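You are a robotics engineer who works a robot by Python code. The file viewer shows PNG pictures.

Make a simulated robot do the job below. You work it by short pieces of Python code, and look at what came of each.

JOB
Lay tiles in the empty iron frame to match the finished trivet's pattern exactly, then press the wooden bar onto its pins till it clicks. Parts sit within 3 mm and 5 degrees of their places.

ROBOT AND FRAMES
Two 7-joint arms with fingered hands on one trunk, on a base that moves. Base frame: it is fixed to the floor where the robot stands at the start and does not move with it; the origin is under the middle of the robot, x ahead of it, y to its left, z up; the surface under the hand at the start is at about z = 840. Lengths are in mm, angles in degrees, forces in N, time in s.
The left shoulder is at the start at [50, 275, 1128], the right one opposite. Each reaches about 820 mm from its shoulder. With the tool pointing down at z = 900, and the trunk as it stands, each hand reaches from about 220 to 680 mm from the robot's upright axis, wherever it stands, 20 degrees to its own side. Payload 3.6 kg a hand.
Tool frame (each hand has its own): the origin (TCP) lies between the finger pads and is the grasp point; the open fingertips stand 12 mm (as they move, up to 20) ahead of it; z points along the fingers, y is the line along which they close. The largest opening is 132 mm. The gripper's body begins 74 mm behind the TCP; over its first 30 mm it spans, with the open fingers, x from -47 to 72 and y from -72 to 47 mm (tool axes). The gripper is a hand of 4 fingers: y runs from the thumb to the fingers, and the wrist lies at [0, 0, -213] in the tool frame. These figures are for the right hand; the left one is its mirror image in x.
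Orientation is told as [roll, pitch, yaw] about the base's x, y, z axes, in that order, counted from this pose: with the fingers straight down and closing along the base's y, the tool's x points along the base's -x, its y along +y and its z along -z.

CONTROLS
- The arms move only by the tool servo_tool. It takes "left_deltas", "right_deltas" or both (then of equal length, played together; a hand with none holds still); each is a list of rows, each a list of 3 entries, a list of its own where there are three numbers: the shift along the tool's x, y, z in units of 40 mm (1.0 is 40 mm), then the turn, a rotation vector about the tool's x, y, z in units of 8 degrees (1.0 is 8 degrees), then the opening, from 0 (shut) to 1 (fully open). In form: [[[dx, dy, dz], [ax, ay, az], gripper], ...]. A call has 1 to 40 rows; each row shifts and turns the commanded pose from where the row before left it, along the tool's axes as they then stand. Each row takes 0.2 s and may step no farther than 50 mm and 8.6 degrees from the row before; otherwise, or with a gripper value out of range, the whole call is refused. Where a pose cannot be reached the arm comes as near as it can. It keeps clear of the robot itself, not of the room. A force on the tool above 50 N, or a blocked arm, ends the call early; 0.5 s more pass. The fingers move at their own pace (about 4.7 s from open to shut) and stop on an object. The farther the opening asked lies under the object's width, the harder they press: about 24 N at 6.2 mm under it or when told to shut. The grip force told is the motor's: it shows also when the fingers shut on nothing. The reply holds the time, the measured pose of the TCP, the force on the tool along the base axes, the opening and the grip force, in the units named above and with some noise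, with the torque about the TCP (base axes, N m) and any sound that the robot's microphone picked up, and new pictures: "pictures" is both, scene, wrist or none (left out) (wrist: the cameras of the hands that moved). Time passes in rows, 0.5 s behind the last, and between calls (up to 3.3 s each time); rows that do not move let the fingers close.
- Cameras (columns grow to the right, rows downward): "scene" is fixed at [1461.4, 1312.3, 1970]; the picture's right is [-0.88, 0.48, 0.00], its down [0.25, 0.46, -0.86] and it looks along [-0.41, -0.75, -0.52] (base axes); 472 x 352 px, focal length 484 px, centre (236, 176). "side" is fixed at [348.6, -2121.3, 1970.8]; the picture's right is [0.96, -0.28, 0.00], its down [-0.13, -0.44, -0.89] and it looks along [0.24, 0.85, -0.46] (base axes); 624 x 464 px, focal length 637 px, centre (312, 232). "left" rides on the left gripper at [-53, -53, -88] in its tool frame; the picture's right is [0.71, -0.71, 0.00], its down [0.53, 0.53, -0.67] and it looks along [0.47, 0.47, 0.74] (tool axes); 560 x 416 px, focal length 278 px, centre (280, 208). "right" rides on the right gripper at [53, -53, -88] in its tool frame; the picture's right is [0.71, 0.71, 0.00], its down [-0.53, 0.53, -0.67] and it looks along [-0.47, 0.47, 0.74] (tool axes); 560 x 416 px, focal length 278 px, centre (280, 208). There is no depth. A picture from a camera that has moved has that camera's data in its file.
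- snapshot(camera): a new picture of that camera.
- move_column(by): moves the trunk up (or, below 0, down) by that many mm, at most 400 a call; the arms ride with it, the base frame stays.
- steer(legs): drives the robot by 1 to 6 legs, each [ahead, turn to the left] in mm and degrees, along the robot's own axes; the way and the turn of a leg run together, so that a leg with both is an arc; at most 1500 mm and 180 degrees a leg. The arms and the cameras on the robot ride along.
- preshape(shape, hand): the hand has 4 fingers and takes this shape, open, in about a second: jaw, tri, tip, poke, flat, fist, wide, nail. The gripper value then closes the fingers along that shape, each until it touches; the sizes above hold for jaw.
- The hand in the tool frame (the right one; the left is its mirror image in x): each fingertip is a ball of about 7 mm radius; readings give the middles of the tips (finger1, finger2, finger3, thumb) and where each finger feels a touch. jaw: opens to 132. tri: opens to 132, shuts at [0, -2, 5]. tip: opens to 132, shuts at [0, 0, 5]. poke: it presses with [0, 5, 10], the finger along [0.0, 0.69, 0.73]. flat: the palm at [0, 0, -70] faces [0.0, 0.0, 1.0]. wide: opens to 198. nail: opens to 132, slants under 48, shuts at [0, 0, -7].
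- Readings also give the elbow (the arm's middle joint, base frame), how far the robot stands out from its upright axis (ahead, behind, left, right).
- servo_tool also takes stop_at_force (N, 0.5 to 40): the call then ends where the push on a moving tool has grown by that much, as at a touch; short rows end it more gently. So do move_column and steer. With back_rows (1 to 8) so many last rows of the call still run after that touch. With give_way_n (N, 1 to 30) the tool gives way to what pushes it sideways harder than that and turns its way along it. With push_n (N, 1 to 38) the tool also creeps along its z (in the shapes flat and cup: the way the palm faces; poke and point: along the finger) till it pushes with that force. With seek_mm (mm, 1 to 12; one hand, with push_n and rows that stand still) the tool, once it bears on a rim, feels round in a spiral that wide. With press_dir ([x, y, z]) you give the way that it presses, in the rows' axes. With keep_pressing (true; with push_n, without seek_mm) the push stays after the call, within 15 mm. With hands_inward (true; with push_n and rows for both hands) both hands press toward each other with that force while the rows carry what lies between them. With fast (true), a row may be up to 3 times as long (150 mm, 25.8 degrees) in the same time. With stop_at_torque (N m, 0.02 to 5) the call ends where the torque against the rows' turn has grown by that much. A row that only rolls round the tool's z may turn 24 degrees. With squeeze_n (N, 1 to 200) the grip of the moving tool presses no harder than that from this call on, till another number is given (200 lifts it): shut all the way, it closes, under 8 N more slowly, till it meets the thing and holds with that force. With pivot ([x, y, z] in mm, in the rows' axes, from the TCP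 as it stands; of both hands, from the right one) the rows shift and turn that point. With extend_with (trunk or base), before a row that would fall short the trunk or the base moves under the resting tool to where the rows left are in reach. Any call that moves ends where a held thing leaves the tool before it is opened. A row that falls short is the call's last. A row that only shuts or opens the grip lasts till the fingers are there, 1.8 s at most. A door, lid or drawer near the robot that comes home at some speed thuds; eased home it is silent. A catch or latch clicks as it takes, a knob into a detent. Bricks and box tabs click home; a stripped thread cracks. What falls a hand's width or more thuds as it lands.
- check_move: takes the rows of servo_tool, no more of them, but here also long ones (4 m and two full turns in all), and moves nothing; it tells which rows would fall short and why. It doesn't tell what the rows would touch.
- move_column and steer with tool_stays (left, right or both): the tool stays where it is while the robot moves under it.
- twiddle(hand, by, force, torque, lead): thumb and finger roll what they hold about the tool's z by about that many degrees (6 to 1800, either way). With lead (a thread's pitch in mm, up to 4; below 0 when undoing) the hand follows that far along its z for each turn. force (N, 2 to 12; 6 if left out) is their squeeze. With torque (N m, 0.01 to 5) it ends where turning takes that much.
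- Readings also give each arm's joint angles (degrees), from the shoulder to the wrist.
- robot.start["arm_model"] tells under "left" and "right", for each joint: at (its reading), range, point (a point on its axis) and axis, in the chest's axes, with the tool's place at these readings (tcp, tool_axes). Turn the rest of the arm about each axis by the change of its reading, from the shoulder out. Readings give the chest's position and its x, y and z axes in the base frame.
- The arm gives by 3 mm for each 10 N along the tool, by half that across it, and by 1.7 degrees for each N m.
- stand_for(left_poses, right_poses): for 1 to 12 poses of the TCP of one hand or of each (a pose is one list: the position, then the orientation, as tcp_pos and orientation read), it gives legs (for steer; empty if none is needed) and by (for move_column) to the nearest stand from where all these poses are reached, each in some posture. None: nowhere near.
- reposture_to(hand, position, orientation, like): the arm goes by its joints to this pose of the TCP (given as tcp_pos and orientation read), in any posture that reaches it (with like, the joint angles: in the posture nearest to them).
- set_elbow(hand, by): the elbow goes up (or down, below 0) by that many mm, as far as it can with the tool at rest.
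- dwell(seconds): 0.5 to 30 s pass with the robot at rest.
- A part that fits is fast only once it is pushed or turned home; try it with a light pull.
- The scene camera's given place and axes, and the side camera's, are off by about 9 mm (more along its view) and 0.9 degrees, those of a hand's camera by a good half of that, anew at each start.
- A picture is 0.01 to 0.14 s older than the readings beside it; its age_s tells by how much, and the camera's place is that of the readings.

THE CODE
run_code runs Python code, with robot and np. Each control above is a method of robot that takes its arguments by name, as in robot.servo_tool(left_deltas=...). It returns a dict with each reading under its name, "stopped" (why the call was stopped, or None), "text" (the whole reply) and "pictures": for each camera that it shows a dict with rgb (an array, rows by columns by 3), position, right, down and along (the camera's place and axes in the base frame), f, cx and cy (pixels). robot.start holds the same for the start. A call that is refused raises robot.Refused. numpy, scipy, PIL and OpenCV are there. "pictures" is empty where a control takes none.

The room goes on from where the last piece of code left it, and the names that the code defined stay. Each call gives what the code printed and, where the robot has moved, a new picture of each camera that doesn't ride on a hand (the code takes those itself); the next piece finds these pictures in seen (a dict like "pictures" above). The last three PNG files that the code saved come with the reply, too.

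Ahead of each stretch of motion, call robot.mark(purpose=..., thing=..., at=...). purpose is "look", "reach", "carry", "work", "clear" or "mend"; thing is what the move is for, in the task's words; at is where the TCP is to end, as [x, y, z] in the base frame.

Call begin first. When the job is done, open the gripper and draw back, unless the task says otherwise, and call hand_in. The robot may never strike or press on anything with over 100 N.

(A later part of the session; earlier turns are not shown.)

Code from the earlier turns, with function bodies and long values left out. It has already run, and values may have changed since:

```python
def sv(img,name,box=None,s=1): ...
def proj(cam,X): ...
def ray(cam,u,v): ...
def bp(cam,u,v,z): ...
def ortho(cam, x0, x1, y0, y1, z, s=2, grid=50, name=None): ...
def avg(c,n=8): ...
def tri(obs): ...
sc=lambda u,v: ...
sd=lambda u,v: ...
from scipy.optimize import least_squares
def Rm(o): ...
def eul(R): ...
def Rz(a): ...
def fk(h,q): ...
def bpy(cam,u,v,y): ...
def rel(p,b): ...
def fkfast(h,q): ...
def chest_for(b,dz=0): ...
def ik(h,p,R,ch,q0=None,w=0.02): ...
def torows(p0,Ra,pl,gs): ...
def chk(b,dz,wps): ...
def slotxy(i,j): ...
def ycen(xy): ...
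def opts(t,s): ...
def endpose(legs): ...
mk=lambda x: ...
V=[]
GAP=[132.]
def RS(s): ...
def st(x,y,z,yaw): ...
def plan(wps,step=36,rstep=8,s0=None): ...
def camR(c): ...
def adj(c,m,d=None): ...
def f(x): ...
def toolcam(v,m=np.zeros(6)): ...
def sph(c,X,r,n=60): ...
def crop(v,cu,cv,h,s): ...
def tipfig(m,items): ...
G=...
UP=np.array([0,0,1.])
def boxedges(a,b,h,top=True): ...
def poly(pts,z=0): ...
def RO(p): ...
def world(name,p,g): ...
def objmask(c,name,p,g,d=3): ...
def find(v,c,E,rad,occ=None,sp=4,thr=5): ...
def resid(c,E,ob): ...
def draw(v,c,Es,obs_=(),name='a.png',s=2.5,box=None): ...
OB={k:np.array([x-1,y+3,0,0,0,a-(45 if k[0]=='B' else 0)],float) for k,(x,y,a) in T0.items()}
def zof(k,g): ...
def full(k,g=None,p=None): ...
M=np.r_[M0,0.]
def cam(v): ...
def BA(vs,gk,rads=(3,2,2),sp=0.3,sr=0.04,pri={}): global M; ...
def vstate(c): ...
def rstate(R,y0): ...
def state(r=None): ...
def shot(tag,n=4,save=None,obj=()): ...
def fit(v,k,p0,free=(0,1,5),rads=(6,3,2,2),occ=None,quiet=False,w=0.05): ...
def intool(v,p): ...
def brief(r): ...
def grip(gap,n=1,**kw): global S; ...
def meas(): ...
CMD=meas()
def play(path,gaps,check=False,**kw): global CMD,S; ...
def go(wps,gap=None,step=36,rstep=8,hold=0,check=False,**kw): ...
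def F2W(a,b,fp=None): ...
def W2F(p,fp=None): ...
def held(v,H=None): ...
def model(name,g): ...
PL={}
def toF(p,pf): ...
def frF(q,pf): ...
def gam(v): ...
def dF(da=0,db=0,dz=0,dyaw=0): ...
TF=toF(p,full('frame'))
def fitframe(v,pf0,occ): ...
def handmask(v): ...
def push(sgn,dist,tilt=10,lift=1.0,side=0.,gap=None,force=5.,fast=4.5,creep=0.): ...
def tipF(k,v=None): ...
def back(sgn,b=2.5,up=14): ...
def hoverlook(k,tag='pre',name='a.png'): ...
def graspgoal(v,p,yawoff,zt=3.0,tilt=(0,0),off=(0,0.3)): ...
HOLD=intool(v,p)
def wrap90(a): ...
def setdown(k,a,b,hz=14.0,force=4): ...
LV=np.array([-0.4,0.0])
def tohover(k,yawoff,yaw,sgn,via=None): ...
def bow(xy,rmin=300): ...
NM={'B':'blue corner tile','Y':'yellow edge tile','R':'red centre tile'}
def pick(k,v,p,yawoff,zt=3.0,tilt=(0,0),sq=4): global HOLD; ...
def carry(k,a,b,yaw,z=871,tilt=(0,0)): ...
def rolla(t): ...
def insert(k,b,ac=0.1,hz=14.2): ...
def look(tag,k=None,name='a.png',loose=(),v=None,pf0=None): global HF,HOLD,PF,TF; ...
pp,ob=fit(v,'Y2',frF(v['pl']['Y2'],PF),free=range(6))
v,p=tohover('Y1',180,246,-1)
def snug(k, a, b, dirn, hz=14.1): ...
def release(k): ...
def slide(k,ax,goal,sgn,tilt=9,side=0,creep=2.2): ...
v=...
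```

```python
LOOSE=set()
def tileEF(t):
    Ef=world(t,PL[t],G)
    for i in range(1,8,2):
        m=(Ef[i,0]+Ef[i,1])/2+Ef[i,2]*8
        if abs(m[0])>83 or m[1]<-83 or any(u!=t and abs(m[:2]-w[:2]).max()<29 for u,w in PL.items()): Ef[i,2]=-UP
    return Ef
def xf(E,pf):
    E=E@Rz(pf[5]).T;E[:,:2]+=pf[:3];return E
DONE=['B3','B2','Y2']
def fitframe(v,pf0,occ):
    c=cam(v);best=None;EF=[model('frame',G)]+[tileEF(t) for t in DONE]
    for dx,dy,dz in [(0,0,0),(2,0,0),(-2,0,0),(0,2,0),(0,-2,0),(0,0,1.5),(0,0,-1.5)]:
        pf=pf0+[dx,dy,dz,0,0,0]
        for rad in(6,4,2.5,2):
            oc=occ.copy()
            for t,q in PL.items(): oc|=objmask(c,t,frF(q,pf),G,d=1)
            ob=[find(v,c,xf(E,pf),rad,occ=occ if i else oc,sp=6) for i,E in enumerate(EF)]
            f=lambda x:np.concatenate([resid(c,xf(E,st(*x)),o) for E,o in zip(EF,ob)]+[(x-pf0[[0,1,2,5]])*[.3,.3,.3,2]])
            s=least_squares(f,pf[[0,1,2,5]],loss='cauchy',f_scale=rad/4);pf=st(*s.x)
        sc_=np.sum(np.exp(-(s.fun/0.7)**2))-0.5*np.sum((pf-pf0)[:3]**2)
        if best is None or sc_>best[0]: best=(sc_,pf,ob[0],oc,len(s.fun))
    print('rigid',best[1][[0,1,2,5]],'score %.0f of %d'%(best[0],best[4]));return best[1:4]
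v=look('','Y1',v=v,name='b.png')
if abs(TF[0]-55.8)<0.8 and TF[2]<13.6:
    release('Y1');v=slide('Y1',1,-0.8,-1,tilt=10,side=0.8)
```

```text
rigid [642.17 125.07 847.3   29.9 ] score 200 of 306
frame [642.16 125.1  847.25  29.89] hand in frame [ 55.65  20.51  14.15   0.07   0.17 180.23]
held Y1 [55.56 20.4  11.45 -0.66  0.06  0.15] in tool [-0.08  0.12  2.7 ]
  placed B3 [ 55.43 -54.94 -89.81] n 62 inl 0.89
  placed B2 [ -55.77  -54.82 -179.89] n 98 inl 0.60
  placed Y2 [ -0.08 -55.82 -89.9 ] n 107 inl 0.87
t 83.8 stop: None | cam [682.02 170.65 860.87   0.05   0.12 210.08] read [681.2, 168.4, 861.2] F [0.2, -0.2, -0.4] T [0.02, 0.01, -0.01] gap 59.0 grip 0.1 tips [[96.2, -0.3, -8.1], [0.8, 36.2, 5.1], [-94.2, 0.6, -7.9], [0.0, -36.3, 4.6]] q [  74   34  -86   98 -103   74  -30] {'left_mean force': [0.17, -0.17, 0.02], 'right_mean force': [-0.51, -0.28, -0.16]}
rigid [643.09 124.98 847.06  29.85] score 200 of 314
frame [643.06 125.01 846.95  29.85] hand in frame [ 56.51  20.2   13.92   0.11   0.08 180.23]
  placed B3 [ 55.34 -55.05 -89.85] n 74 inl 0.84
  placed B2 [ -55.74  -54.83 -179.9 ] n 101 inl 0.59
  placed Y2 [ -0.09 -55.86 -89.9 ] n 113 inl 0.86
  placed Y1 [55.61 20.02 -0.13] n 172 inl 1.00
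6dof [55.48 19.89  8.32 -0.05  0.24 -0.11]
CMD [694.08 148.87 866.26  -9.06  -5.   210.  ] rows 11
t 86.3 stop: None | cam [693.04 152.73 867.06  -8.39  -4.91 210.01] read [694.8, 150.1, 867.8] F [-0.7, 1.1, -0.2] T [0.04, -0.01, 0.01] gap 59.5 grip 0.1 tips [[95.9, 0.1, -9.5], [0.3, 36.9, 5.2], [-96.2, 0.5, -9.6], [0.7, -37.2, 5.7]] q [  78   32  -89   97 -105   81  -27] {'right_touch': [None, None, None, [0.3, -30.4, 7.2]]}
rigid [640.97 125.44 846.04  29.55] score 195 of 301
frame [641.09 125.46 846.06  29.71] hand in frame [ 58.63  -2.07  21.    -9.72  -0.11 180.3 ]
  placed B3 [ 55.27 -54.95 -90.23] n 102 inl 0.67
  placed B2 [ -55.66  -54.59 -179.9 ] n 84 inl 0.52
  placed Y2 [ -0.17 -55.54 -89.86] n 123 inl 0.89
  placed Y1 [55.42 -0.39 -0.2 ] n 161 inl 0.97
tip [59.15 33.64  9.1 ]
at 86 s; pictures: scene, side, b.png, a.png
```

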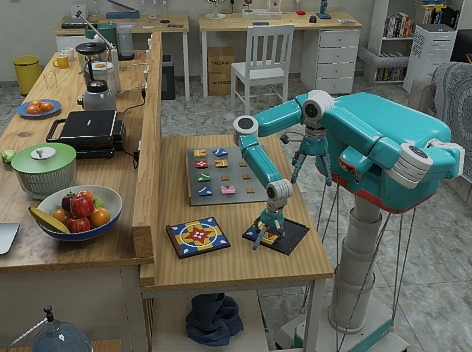

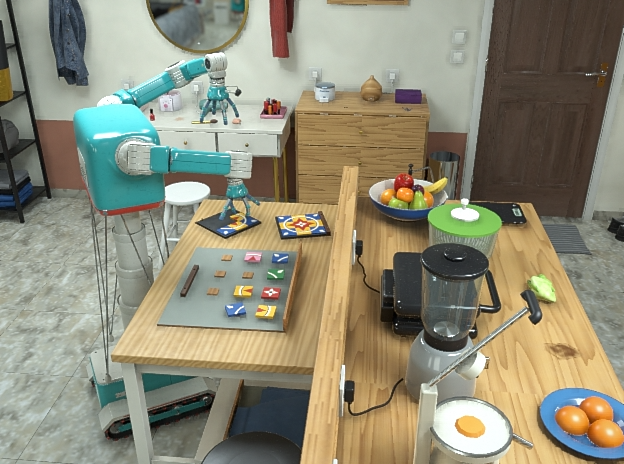

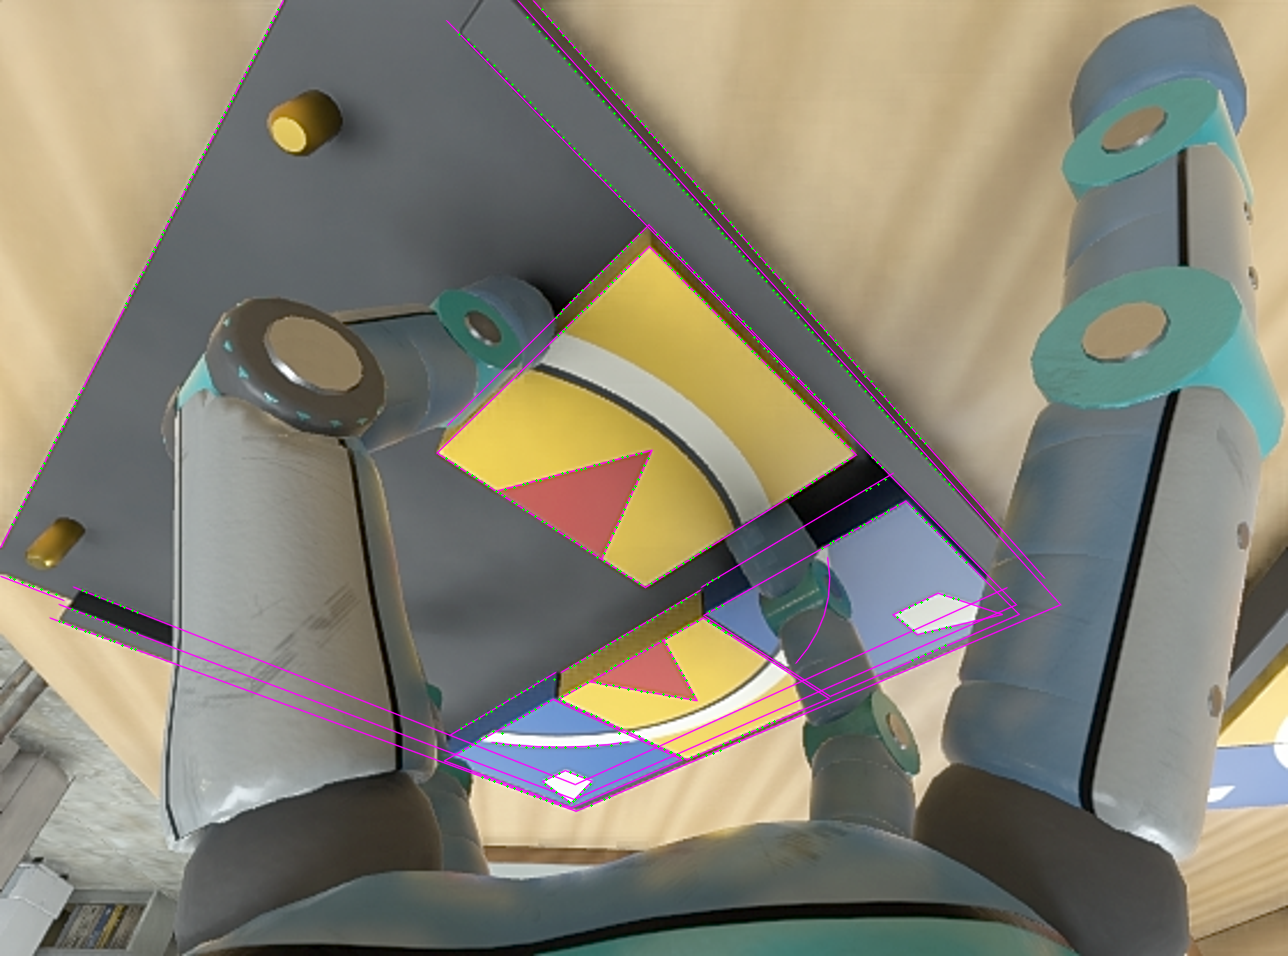

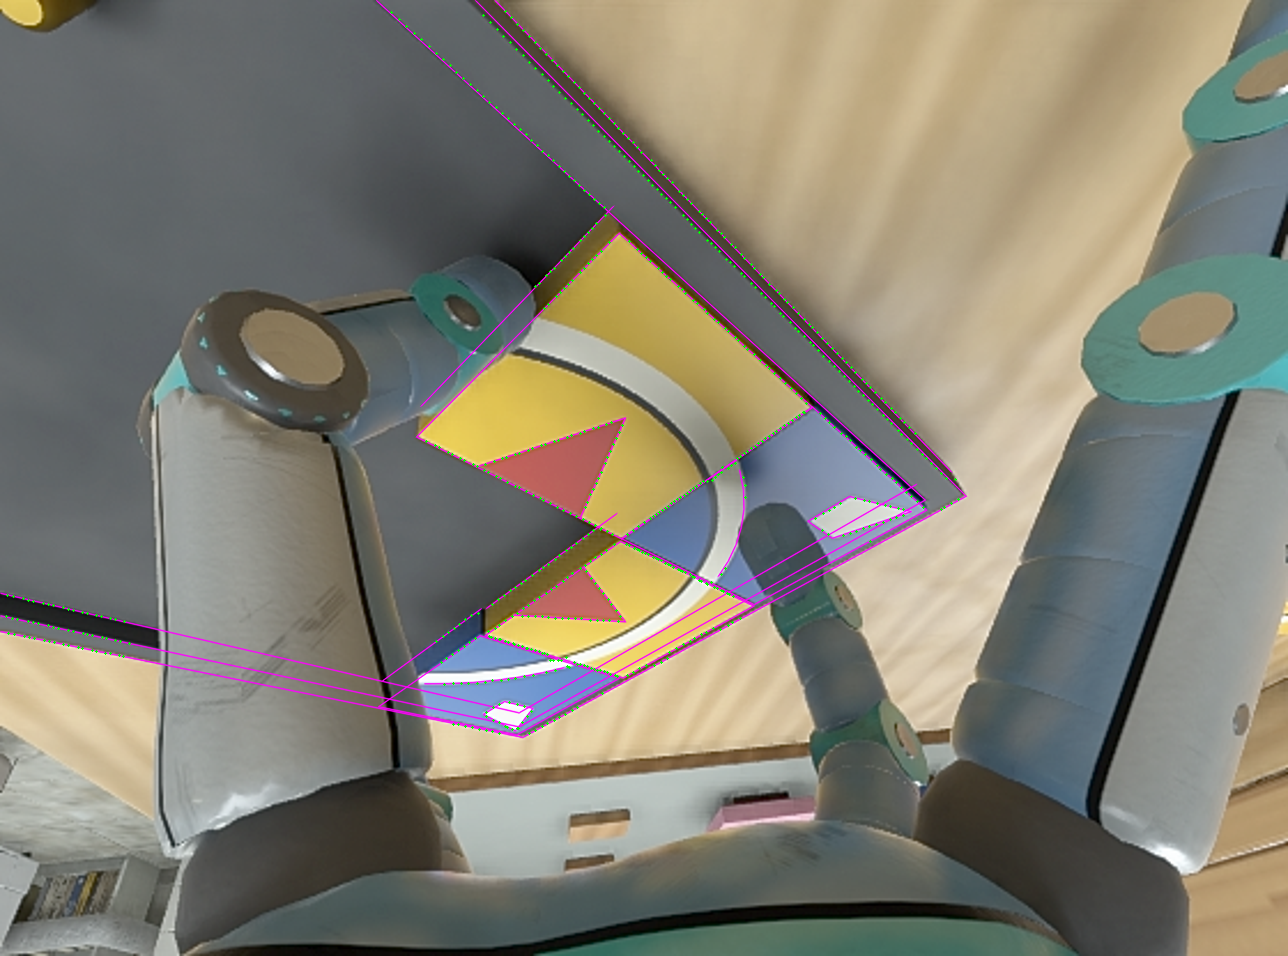

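```python
PL['Y1']=v['pl']['Y1'];DONE.append('Y1');PL['B3'][:2]=[55.4,-55.0];PL['B2'][:2]=[-55.7,-54.7];OB['frame']=st(641.6,124.6,0,29.85)
v,p=tohover('Y3',0,161,-1)
pick('Y3',v,p,0)
v=carry('Y3',-53.5,18.5,209.9,tilt=rolla(1.5))
```

```text
CMD [ 603.44 -402.84  893.     -0.4     0.    161.23] rows 21
t 90.9 stop: None | cam [ 601.71 -402.37  889.03    0.17   -0.06  161.31] read [601.4, -403.4, 889.5] F [1.0, -0.7, 0.8] T [0.02, -0.02, -0.02] gap 64.5 grip 0.0 tips [[95.9, 0.1, -9.5], [-0.1, 39.1, 4.4], [-96.2, 0.5, -9.6], [0.5, -39.5, 5.5]] q [ 47 112 -93 101 -71  43 -72] {}
Y3 [ 604.73 -403.32  862.71    0.      0.    161.14] score 198 of 224 in tool [ 3.16  0.01 26.32]
CMD [ 606.46 -403.79  869.68   -0.57    0.06  161.06] rows 6
t 92.4 stop: None | cam [ 607.07 -400.86  866.48   -0.21    0.13  160.9 ] read [606.2, -402.6, 868.1] F [-0.6, -0.4, -0.3] T [0.01, 0.03, 0.01] gap 64.5 grip 0.0 tips [[95.9, 0.1, -9.5], [-0.1, 39.1, 4.4], [-96.2, 0.5, -9.6], [0.5, -39.5, 5.5]] q [ 45 109 -94  98 -72  41 -70] {}
Y3 [ 606.63 -401.94  861.95    0.      0.    161.17] score 231 of 258 in tool [-0.06  1.15  4.53]
CMD [ 606.46 -403.8   868.14   -0.57    0.06  161.06] rows 3
t 93.9 stop: None | cam [ 606.61 -403.63  865.45   -0.38    0.11  160.91] read [606.4, -405.0, 866.4] F [0.5, -0.3, 0.3] T [-0.02, -0.05, 0.02] gap 51.6 grip 4.1 tips [[88.5, 0.6, -3.2], [0.6, 32.9, 4.7], [-88.2, -0.2, -2.6], [0.2, -31.5, 4.7]] q [ 45 109 -94  98 -72  41 -70] {'left_mean force': [-0.1, 0.02, -0.09], 'right_mean force': [0.23, 0.06, -0.13], 'right_touch': [[89.0, -0.1, 2.7], [0.0, 27.5, 5.1], None, [-0.4, -26.6, 4.0]]}
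fit Y3 [ 605.46 -404.61  862.59    0.41   -0.58  161.15] n 204 med 0.10 inl 0.93
HOLD [-0.77  1.28  2.87]
CMD [585.95 115.5  871.     0.35  -1.3  209.9 ] rows 20
t 98.3 stop: None | cam [581.6  118.48 869.25   0.94  -1.48 209.93] read [584.7, 115.6, 870.3] F [-0.1, -0.8, 0.0] T [-0.02, 0.01, 0.02] gap 51.0 grip 3.9 tips [[83.2, -0.4, 0.5], [0.6, 32.9, 4.7], [-88.2, -0.2, -2.6], [0.2, -31.5, 4.7]] q [  71   42  -89  125 -114   77  -10] {'right_touch': [None, [0.0, 28.2, 4.9], None, [-0.4, -27.6, 5.9]]}
rigid [640.22 124.72 845.75  29.61] score 85 of 106
B3 not seen
frame [640.24 125.05 845.82  29.86] hand in frame [-54.12  23.49  23.43   0.08  -1.75 180.07]
held Y3 [ -54.81   22.43   20.51    0.5    -3.11 -179.69] in tool [-0.78  1.06  2.9 ]
  placed B2 [ -55.28  -54.59 -180.01] n 60 inl 0.72
  placed Y2 [ -0.53 -55.8  -89.83] n 59 inl 0.98
at 98 s; pictures: scene, side, a.png
```

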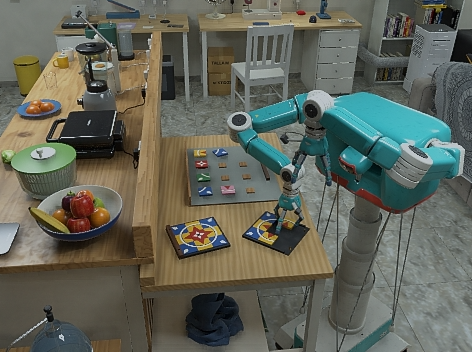

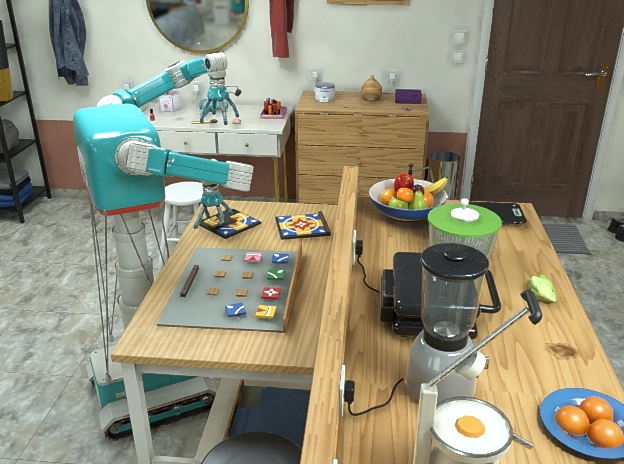

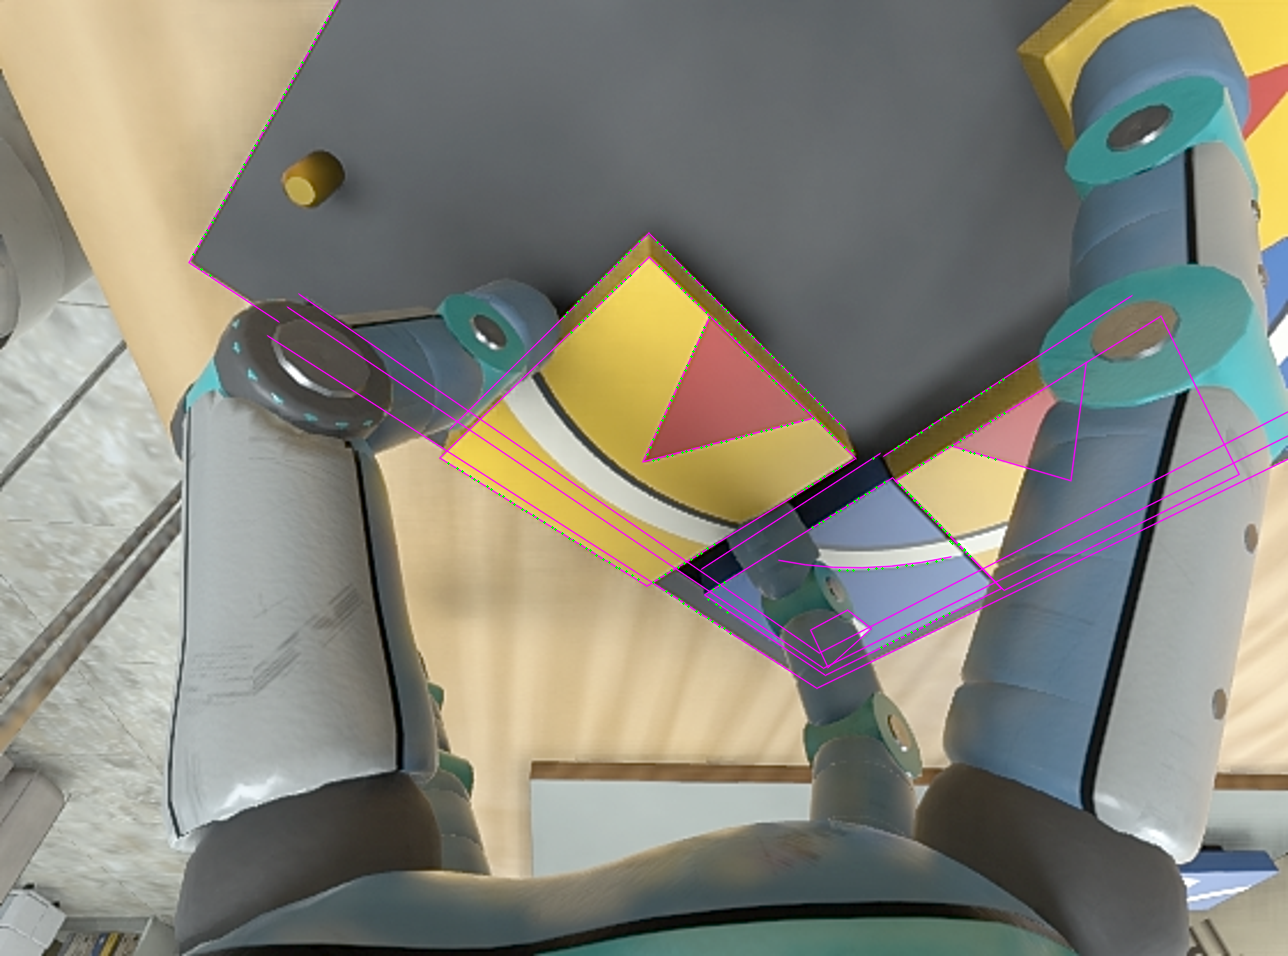

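```python
v=snug('Y3',-55.9,19,(-1,0))
if abs(TF[0]+55.8)<0.9 and TF[2]<13.8:
    release('Y3');v=slide('Y3',1,-0.9,-1,tilt=10,side=-0.8)
```

```text
CMD [585.85 111.48 861.67   0.35  -1.3  209.59] rows 6
t 99.8 stop: None | cam [584.64 113.11 862.12   0.95  -1.47 209.33] read [586.1, 112.2, 864.1] F [0.2, -0.5, -0.8] T [0.0, -0.04, 0.01] gap 51.0 grip 3.6 tips [[83.2, -0.4, 0.5], [0.6, 32.9, 4.7], [-88.2, -0.2, -2.6], [0.2, -31.5, 4.7]] q [  70   43  -89  125 -115   76  -11] {'right_touch': [None, [0.0, 28.5, 4.8], None, [0.3, -27.1, 4.0]]}
rigid [641.5  124.41 845.72  29.61] score 78 of 104
B3 not seen
frame [641.72 124.7  845.8   29.73] hand in frame [-55.31  18.25  16.32   0.1   -1.75 179.6 ]
held Y3 [ -56.01   17.19   13.43    0.57   -2.95 -180.18] in tool [-0.78  1.07  2.87]
  placed B2 [ -55.3   -54.62 -179.98] n 66 inl 0.68
  placed Y2 [ -0.54 -55.83 -89.86] n 55 inl 0.96
t 101.1 stop: None | cam [584.88 113.2  862.42   0.95  -1.49 209.35] read [586.3, 112.3, 864.5] F [-0.3, 0.5, -0.3] T [-0.01, 0.0, -0.01] gap 59.1 grip 0.1 tips [[93.7, -0.6, -8.5], [-0.5, 35.7, 5.2], [-93.3, -0.1, -7.2], [-0.1, -36.2, 5.3]] q [  70   43  -89  125 -114   76  -11] {'left_mean force': [-0.21, -0.05, -0.14], 'right_mean force': [0.04, 0.11, -0.02]}
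rigid [641.46 124.21 845.53  29.58] score 115 of 160
B3 not seen
frame [641.51 124.63 845.59  29.84] hand in frame [-54.8   18.26  16.83   0.09  -1.77 179.51]
  placed B2 [ -55.14  -54.8  -180.02] n 70 inl 0.66
  placed Y2 [ -0.41 -56.04 -89.89] n 69 inl 0.97
  placed Y1 [55.16 -0.97  0.02] n 58 inl 0.83
  placed Y3 [ -55.     16.93 -180.27] n 218 inl 0.98
6dof [ -55.01   16.93    8.61    0.01   -0.12 -180.25]
CMD [596.16  91.56 865.47  -8.35  -6.24 209.59] rows 11
t 103.5 stop: None | cam [594.66  94.09 865.81  -7.64  -6.27 209.51] read [595.9, 91.9, 866.4] F [-0.4, 1.7, 2.4] T [0.07, 0.06, -0.02] gap 60.1 grip 0.1 tips [[95.7, -0.2, -9.0], [-0.5, 35.7, 5.2], [-96.5, -0.9, -9.0], [0.2, -37.1, 5.2]] q [  73   40  -92  124 -115   84   -7] {'right_touch': [None, None, None, [-1.5, -36.3, 9.8]]}
rigid [641.64 123.95 846.34  29.85] score 146 of 215
frame [641.8  124.08 846.55  29.78] hand in frame [-55.81  -2.63  19.26  -9.75  -1.65 179.73]
  placed B2 [ -55.06  -54.97 -179.92] n 83 inl 0.63
  placed Y2 [ -0.31 -55.34 -89.94] n 158 inl 0.98
  placed Y1 [55.16 -0.5  -0.25] n 62 inl 0.73
  placed Y3 [ -55.56   -0.47 -180.09] n 213 inl 0.92
tip [-55.2   33.06   7.87]
at 104 s; pictures: scene, side, b.png, a.png
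```

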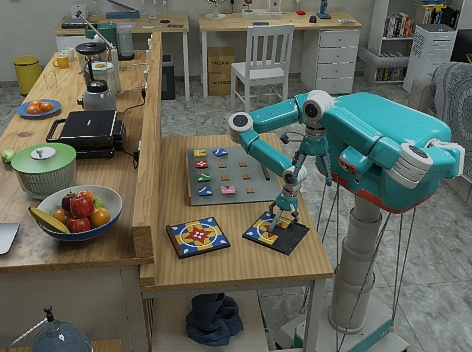

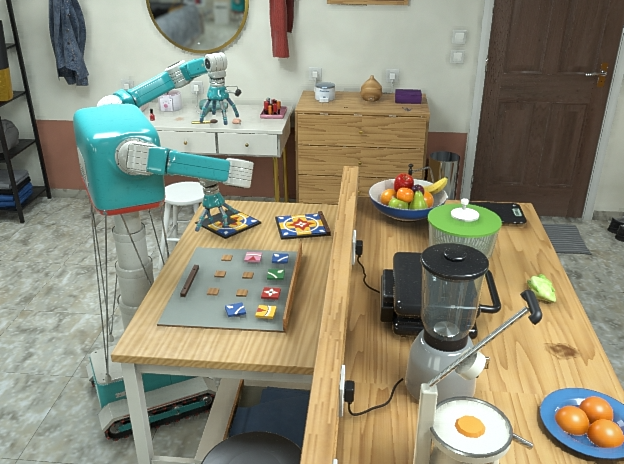

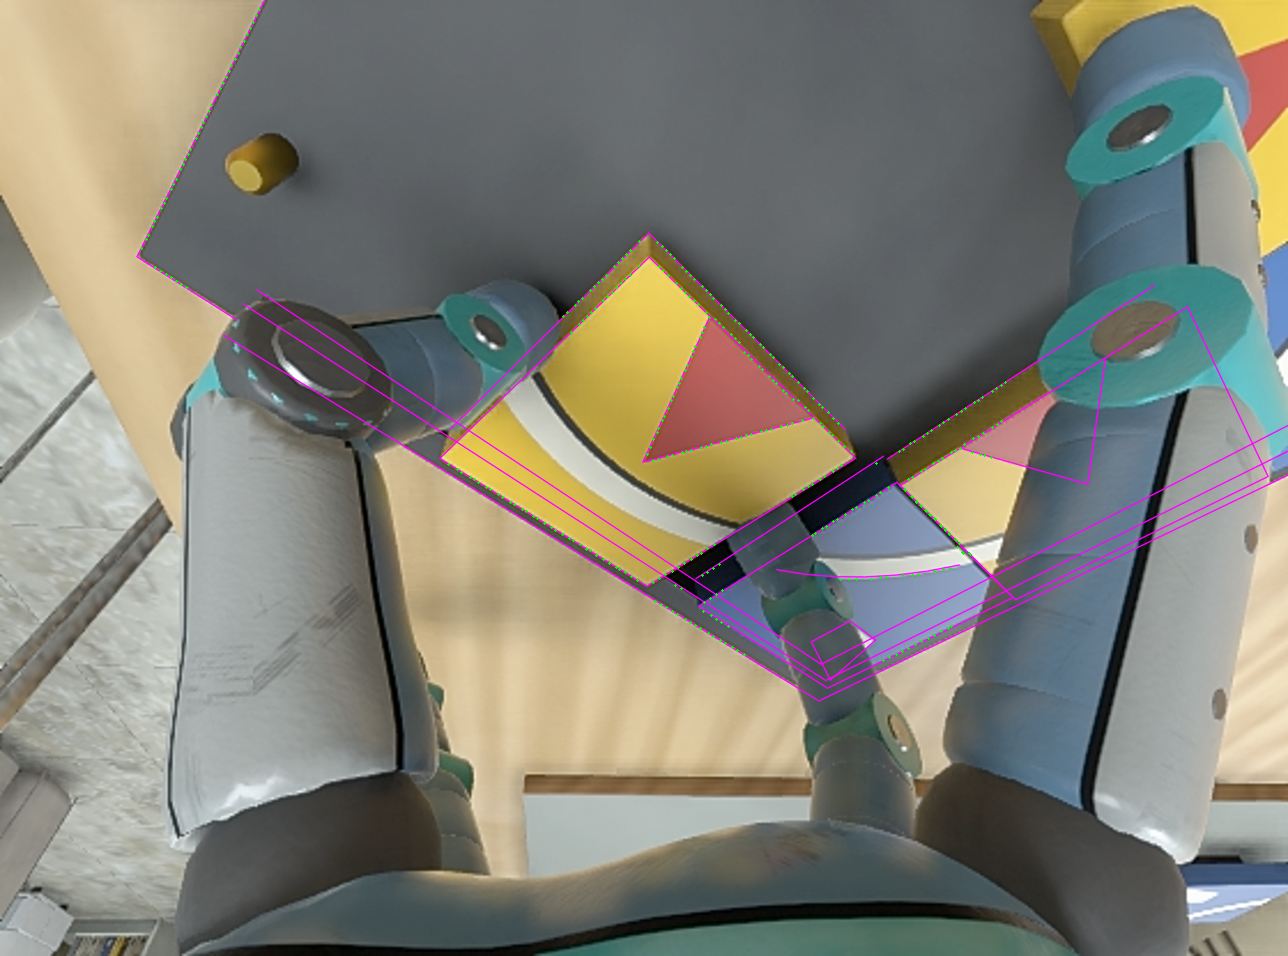

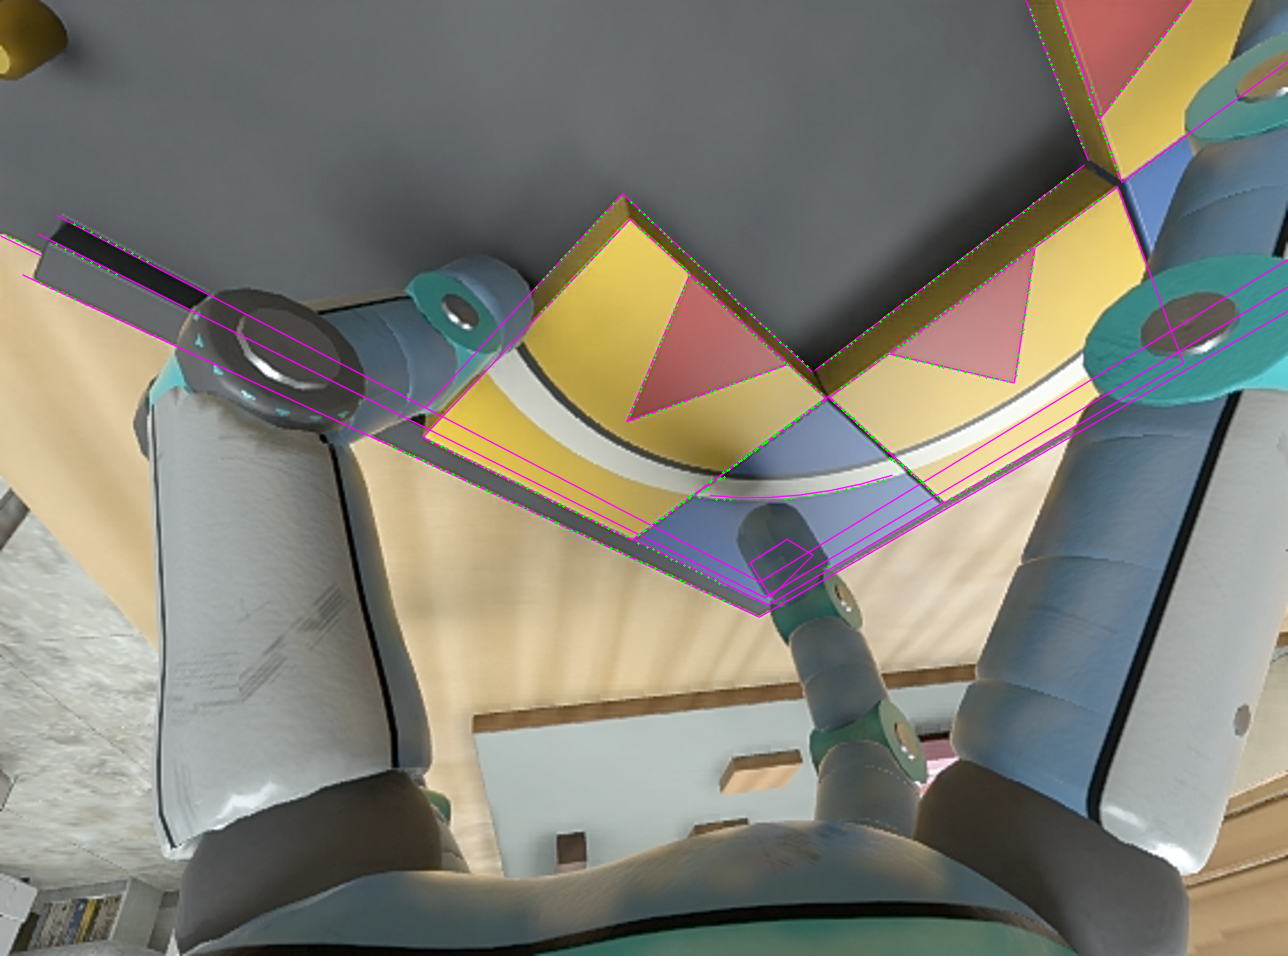

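```python
PL['Y3']=v['pl']['Y3'];DONE.append('Y3');PL['B2'][:2]=[-55.4,-55.1]
c0,c1=cam(V[0]),cam(V[1])
sv(V[0]['rgb'],'a.png',(0,30,240,300),4.5);sv(V[1]['rgb'],'b.png',(120,0,220,60),8)
n=Rz(-20.9)@[1,0,0];tv=Rz(-20.9)@[0,1,0]
for nm,c,u,w,z in[('base',c0,421,518,847),('base',c0,0,100,847),('base1',c1,351,57,847),('base1',c1,328,0,847)]:
    X=bp(c,u/2,w/2,z);print(nm,X,X@n,X@tv)
X,e=tri([(c0,411/2,550/2),(c1,328/2,71/2)]);print(X,e,X@n,X@tv)
for k in['R','B1','Y4','G','B4']:print(k,np.r_[OB[k][:2],0]@n,np.r_[OB[k][:2],0]@tv)
vv=[x for x in V if x['tag']=='preY2'][0];tc=toolcam(vv,M)
for u,w in[(232,297),(390,263),(106,370),(150,280)]:
    d=ray(tc,u/2,w/2);print([(tc['position']+d*(x-tc['position'][0])/d[0]) for x in(0,7,9)])
```

```text
base [ 846.32 -179.26  847.  ] 854.5867231450562 134.44847505182153
base [ 690.62 -602.35  847.  ] 860.0627035387695 -316.3491167178605
base1 [ 850.37 -177.59  847.  ] 857.7701190737172 137.451234639983
base1 [ 839.95 -202.94  847.  ] 857.0794690201813 110.05147627516766
[ 852.53 -178.83  885.31] [array([ 0.2, -0. ]), array([-0.5, -0.1])] 860.2304060253394 137.06409737080114
R 797.0097624274672 -163.59836223934175
B1 796.4035654391233 62.20153091484833
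Y4 795.4153554777773 -268.75633676328977
G 796.543452878755 -47.46148118276569
B4 701.701668014592 -264.21985917415174
[array([  0.  , -57.69, -27.8 ]), array([  7.  , -57.25, -35.92]), array([  9.  , -57.13, -38.24])]
[array([  0.  , -42.82,   2.16]), array([  7.  , -44.39, -10.  ]), array([  9.  , -44.84, -13.47])]
[array([  0.  , -61.65, -46.09]), array([  7.  , -60.69, -51.74]), array([  9.  , -60.41, -53.35])]
[array([  0.  , -64.6 , -32.68]), array([  7.  , -63.23, -40.14]), array([  9.  , -62.84, -42.27])]
at 104 s; pictures: a.png, b.png
```

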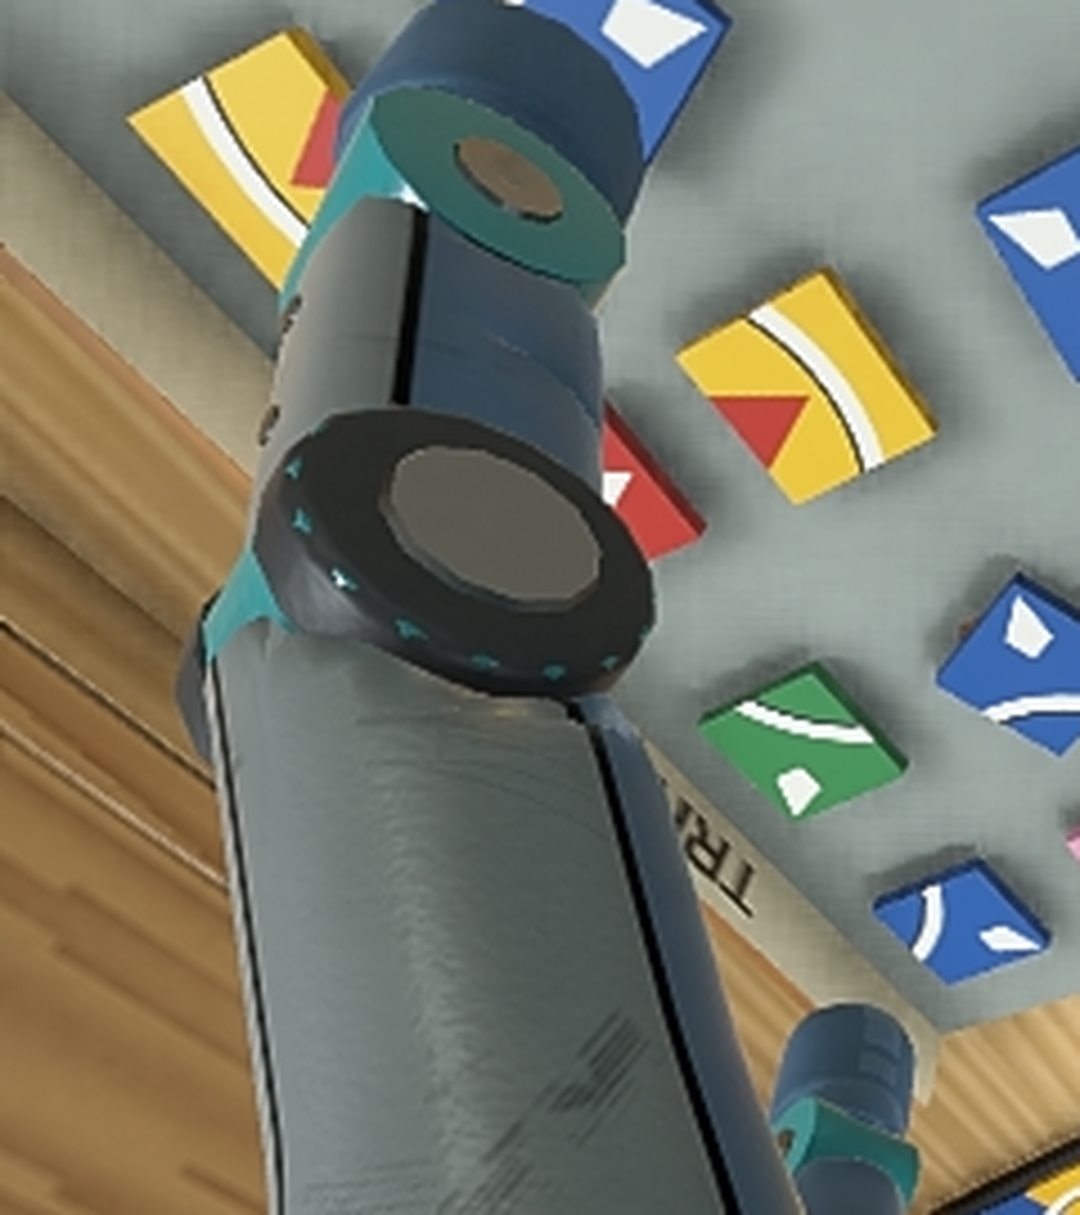

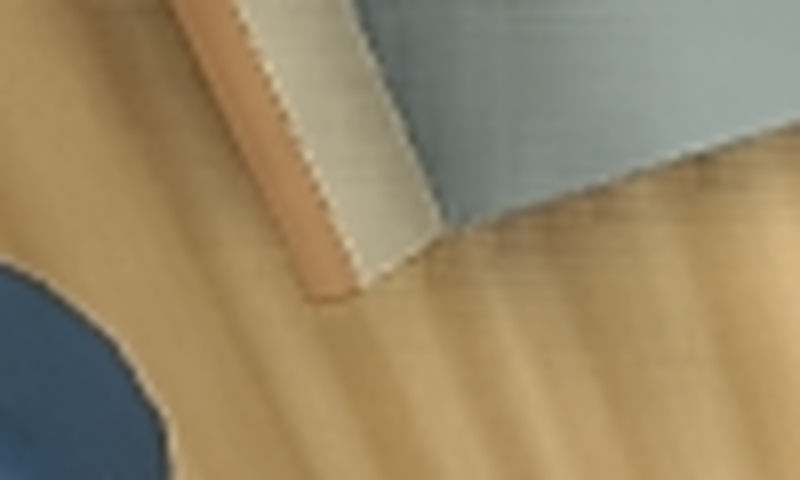

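```python
def tohover(k,yawoff,yaw,sgn,gap=65,z=896,du=0):
    p=full(k);y=p[5]+yawoff;y+=360*round((yaw-y)/360)
    robot.mark(purpose='reach',thing=NM[k[0]],at=[p[0],p[1],866])
    b=back(sgn,up=20);e=np.r_[p[:2]+n[:2]*du,z,LV,y];m=(b+e)/2;m[2]=912;m[3:5]=LV
    m[:2]=bow(m[:2])
    go([b,m,e],gap=gap,step=32,check=True);return hoverlook(k,name='b.png')
LV=np.array([-0.5,0.])
v,p=tohover('R',90,68,-1,gap=64)
```

```text
CMD [ 686.21 -437.16  896.     -0.5     0.     68.24] rows 21
t 108.1 stop: None | cam [ 685.17 -436.62  894.4    -0.14    0.13   68.21] read [686.5, -437.2, 895.7] F [-0.9, 0.6, -0.4] T [-0.03, -0.01, 0.03] gap 63.5 grip 0.0 tips [[95.7, -0.2, -9.0], [0.3, 38.6, 5.1], [-96.5, -0.9, -9.0], [0.8, -39.2, 5.5]] q [ 50 100 -89  77 -65  55  12] {}
R [ 686.12 -437.39  861.68    0.      0.    -21.82] score 163 of 236 in tool [ 0.26 -1.21 32.72]
at 108 s; pictures: scene, side, b.png
```

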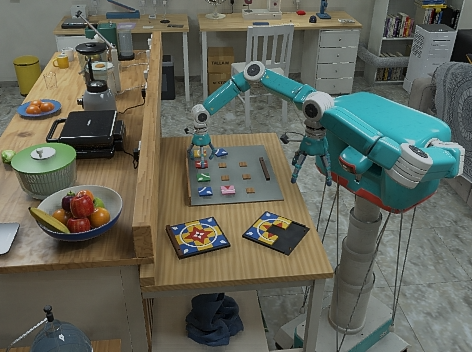

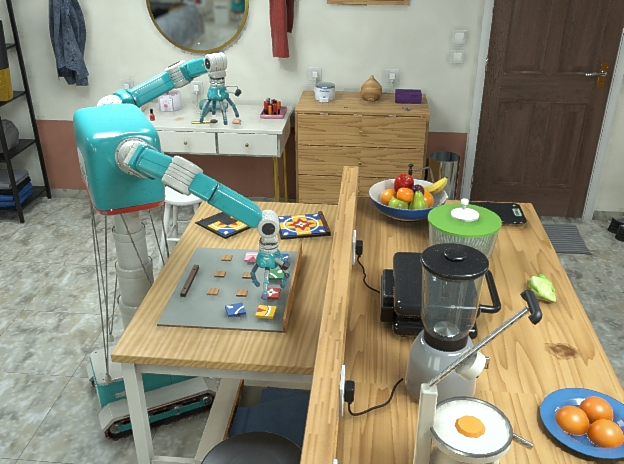

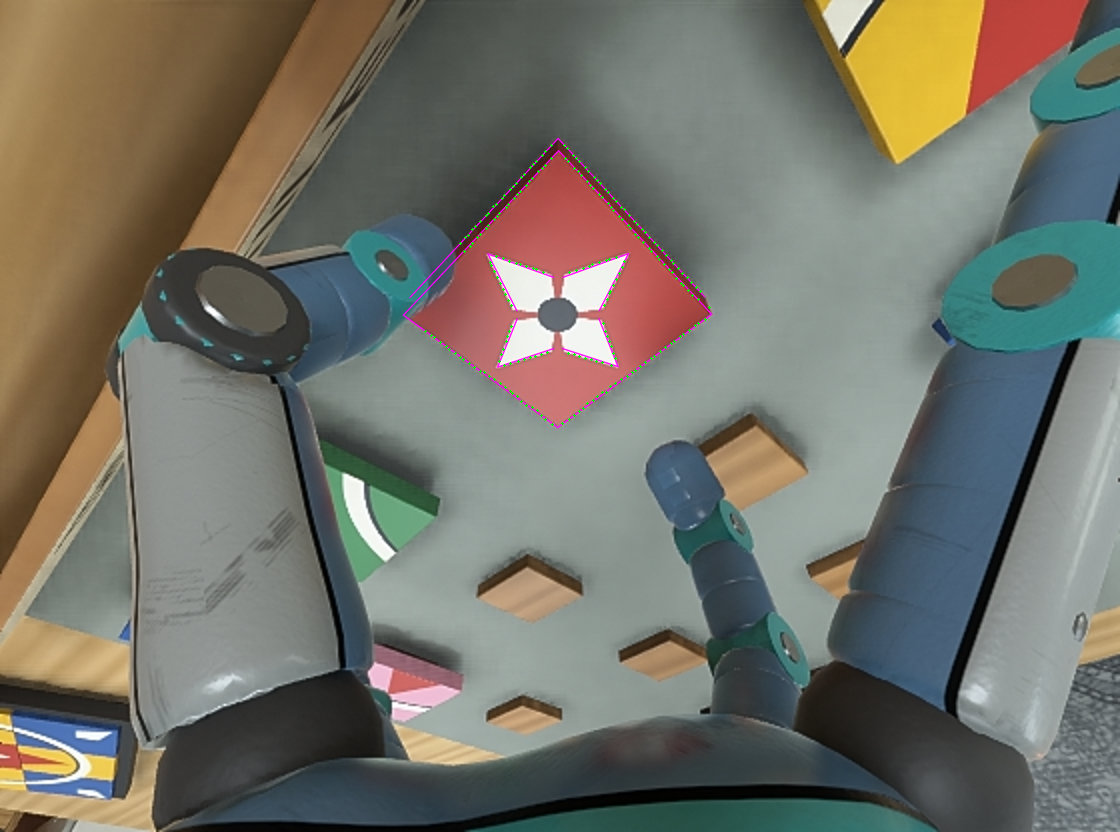

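```python
for it in range(3):
    ob=find(v,cam(v),world('R',p,G),2.5,sp=2)
    def f(x):
        g=dict(G);g.update(s1=x[4],s3=x[5]);return resid(cam(v),world('R',st(*x[:4]),g),ob)
    s=least_squares(f,[*p[[0,1,2,5]],G['s1'],G['s3']],loss='cauchy',f_scale=0.4);p=st(*s.x[:4]);G.update(s1=s.x[4],s3=s.x[5])
print(s.x)
pick('R',v,p,90,zt=3.2)
v=carry('R',1.5,32,209.9,z=873,tilt=rolla(4))
```

```text
[ 686.16 -437.36  861.73  -21.84   23.28    7.19]
CMD [ 687.2  -437.89  866.52   -0.36   -0.13   68.2 ] rows 6
t 109.8 stop: None | cam [ 686.29 -438.1   862.87   -0.12    0.03   68.23] read [685.9, -437.0, 865.2] F [1.2, -0.3, 0.4] T [0.0, 0.01, -0.03] gap 63.5 grip 0.1 tips [[95.7, -0.2, -9.0], [0.3, 38.6, 5.1], [-96.5, -0.9, -9.0], [0.8, -39.2, 5.5]] q [ 48  96 -90  74 -64  52  11] {}
R [ 686.29 -437.82  861.48    0.      0.    -21.9 ] score 226 of 289 in tool [-0.27  0.1   1.39]
CMD [ 687.19 -437.88  868.33   -0.36   -0.13   68.2 ] rows 3
t 111.2 stop: None | cam [ 686.34 -437.89  865.62   -0.15    0.02   68.28] read [686.0, -437.6, 866.3] F [0.0, -0.9, 1.2] T [0.0, 0.0, 0.02] gap 52.7 grip 3.7 tips [[88.9, 0.1, -3.8], [-0.4, 31.4, 5.4], [-88.6, -0.4, -3.2], [-0.1, -33.0, 5.3]] q [ 48  96 -89  74 -64  52  11] {'left_mean force': [0.17, 0.05, -0.09], 'right_mean force': [-0.02, -0.01, 0.02], 'right_touch': [[89.1, -0.1, 2.4], [0.1, 26.7, 5.0], [-88.3, -0.1, 3.5], [0.3, -27.6, 4.9]]}
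fit R [ 685.91 -437.79  863.37   -1.02   -0.21  -21.87] n 239 med 0.13 inl 0.88
HOLD [0.07 0.44 2.26]
CMD [626.56 153.39 873.     1.49  -3.47 209.9 ] rows 22
t 116.2 stop: None | cam [624.08 154.18 870.36   1.68  -3.53 209.57] read [626.9, 152.6, 871.7] F [0.0, -0.4, 0.2] T [0.0, 0.01, 0.0] gap 52.5 grip 4.4 tips [[82.3, -0.4, 0.1], [-0.4, 31.4, 5.4], [-82.1, -0.2, 0.5], [-0.1, -33.0, 5.3]] q [  74   38  -89  115 -111   74  -14] {'right_touch': [None, [-0.5, 27.1, 4.9], None, [-0.6, -27.8, 4.1]]}
rigid [640.7  124.9  845.28  29.86] score 192 of 261
frame [640.28 125.43 845.4   29.83] hand in frame [  0.25  33.    24.96  -0.3   -3.9  179.74]
held R [ 0.47 32.68 22.79  0.05 -4.86 89.54] in tool [0.07 0.31 2.18]
  placed B3 [ 54.71 -55.22 -89.91] n 26 inl 1.00
  placed B2 [ -55.29  -55.74 -179.83] n 79 inl 0.76
  placed Y2 [  0.03 -55.92 -90.03] n 67 inl 0.94
  placed Y1 [55.58 -0.99 -0.25] n 150 inl 0.98
  placed Y3 [ -55.1    -1.13 -180.11] n 110 inl 0.98
at 116 s; pictures: scene, side, a.png
```

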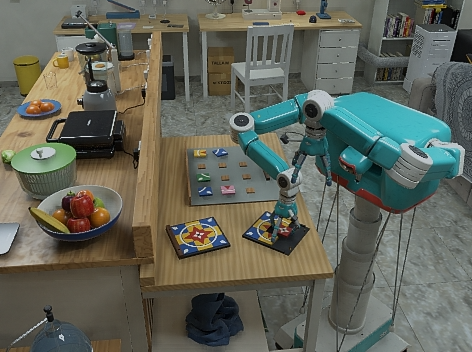

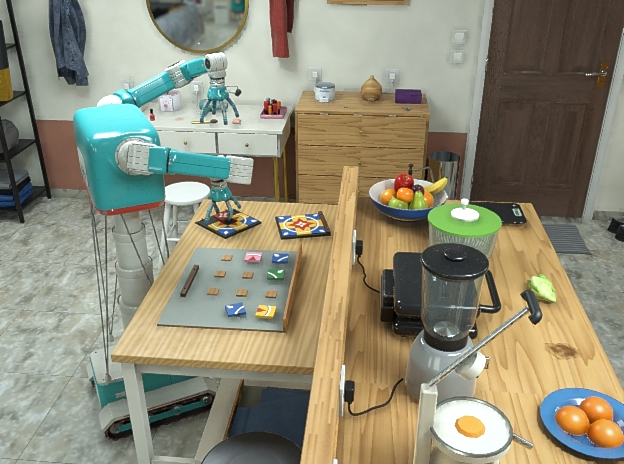

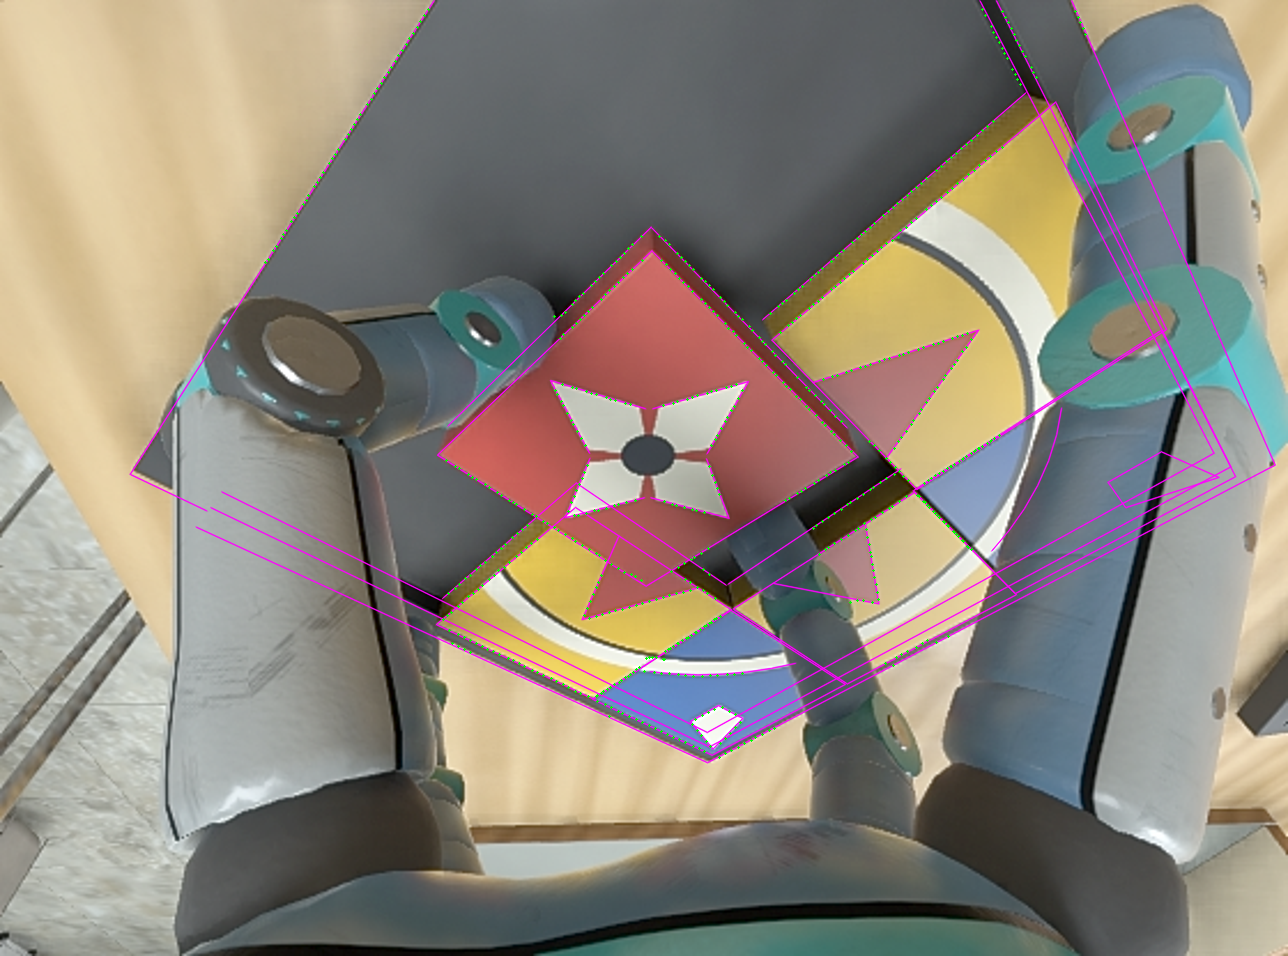

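```python
def insert(k,b,ac=0.1,hz=13.8):
    r0=-TF[4];dy=-wrap90(TF[5]);zend=hz-HOLD[0][2];path=[]
    for a,z,r in[(1.0,(TF[2]+16.6)/2,4.8),(0.9,16.6,4.8),(-0.8,16.3,4.8),(-2.2,16.1,4.8),(-2.0,14.6,3.8),(-1.5,13.0,2.2),(-0.6,zend,0.6)]:
        d=dF(ac+a-TF[0],b-TF[1],z-TF[2],dy);d[3:5]=rolla(r-r0);path.append(CMD+d)
    play(path,[GAP[0]]*len(path),stop_at_force=8);return look('in'+k,k,name='b.png')
v=insert('R',32,0.25)
ac=(v['pl']['Y1'][0]+v['pl']['Y3'][0])/2
if abs(TF[0]-ac)<1 and TF[2]+27*abs(np.radians(TF[4]))<15.8:
    release('R');v=slide('R',1,-1.0,-1,tilt=10)
```

```text
CMD [626.19 152.39 861.83  -0.63   0.22 210.36] rows 7
t 118.0 stop: None | cam [625.88 154.5  861.63  -0.25   0.31 210.04] read [626.4, 152.2, 863.1] F [-0.2, -0.6, -0.8] T [0.0, 0.01, -0.03] gap 52.5 grip 3.9 tips [[82.3, -0.4, 0.1], [-0.4, 31.4, 5.4], [-82.1, -0.2, 0.5], [-0.1, -33.0, 5.3]] q [  74   36  -89  111 -106   74  -19] {'right_touch': [None, [0.3, 27.1, 5.1], None, [0.2, -27.9, 4.5]]}
rigid [641.36 125.75 846.11  29.78] score 156 of 244
frame [641.   125.66 845.61  29.88] hand in frame [  1.26  32.53  16.02  -0.07   0.4  180.16]
held R [ 0.96 32.29 13.89  0.13 -7.53 89.86] in tool [-0.28  0.24  2.13]
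  placed B2 [ -55.48  -55.68 -179.7 ] n 72 inl 0.68
  placed Y2 [ -0.01 -55.82 -89.98] n 57 inl 0.93
  placed Y1 [55.61 -1.01 -0.3 ] n 144 inl 0.92
  placed Y3 [ -55.08   -1.07 -180.03] n 125 inl 0.98
at 118 s; pictures: scene, side, b.png
```

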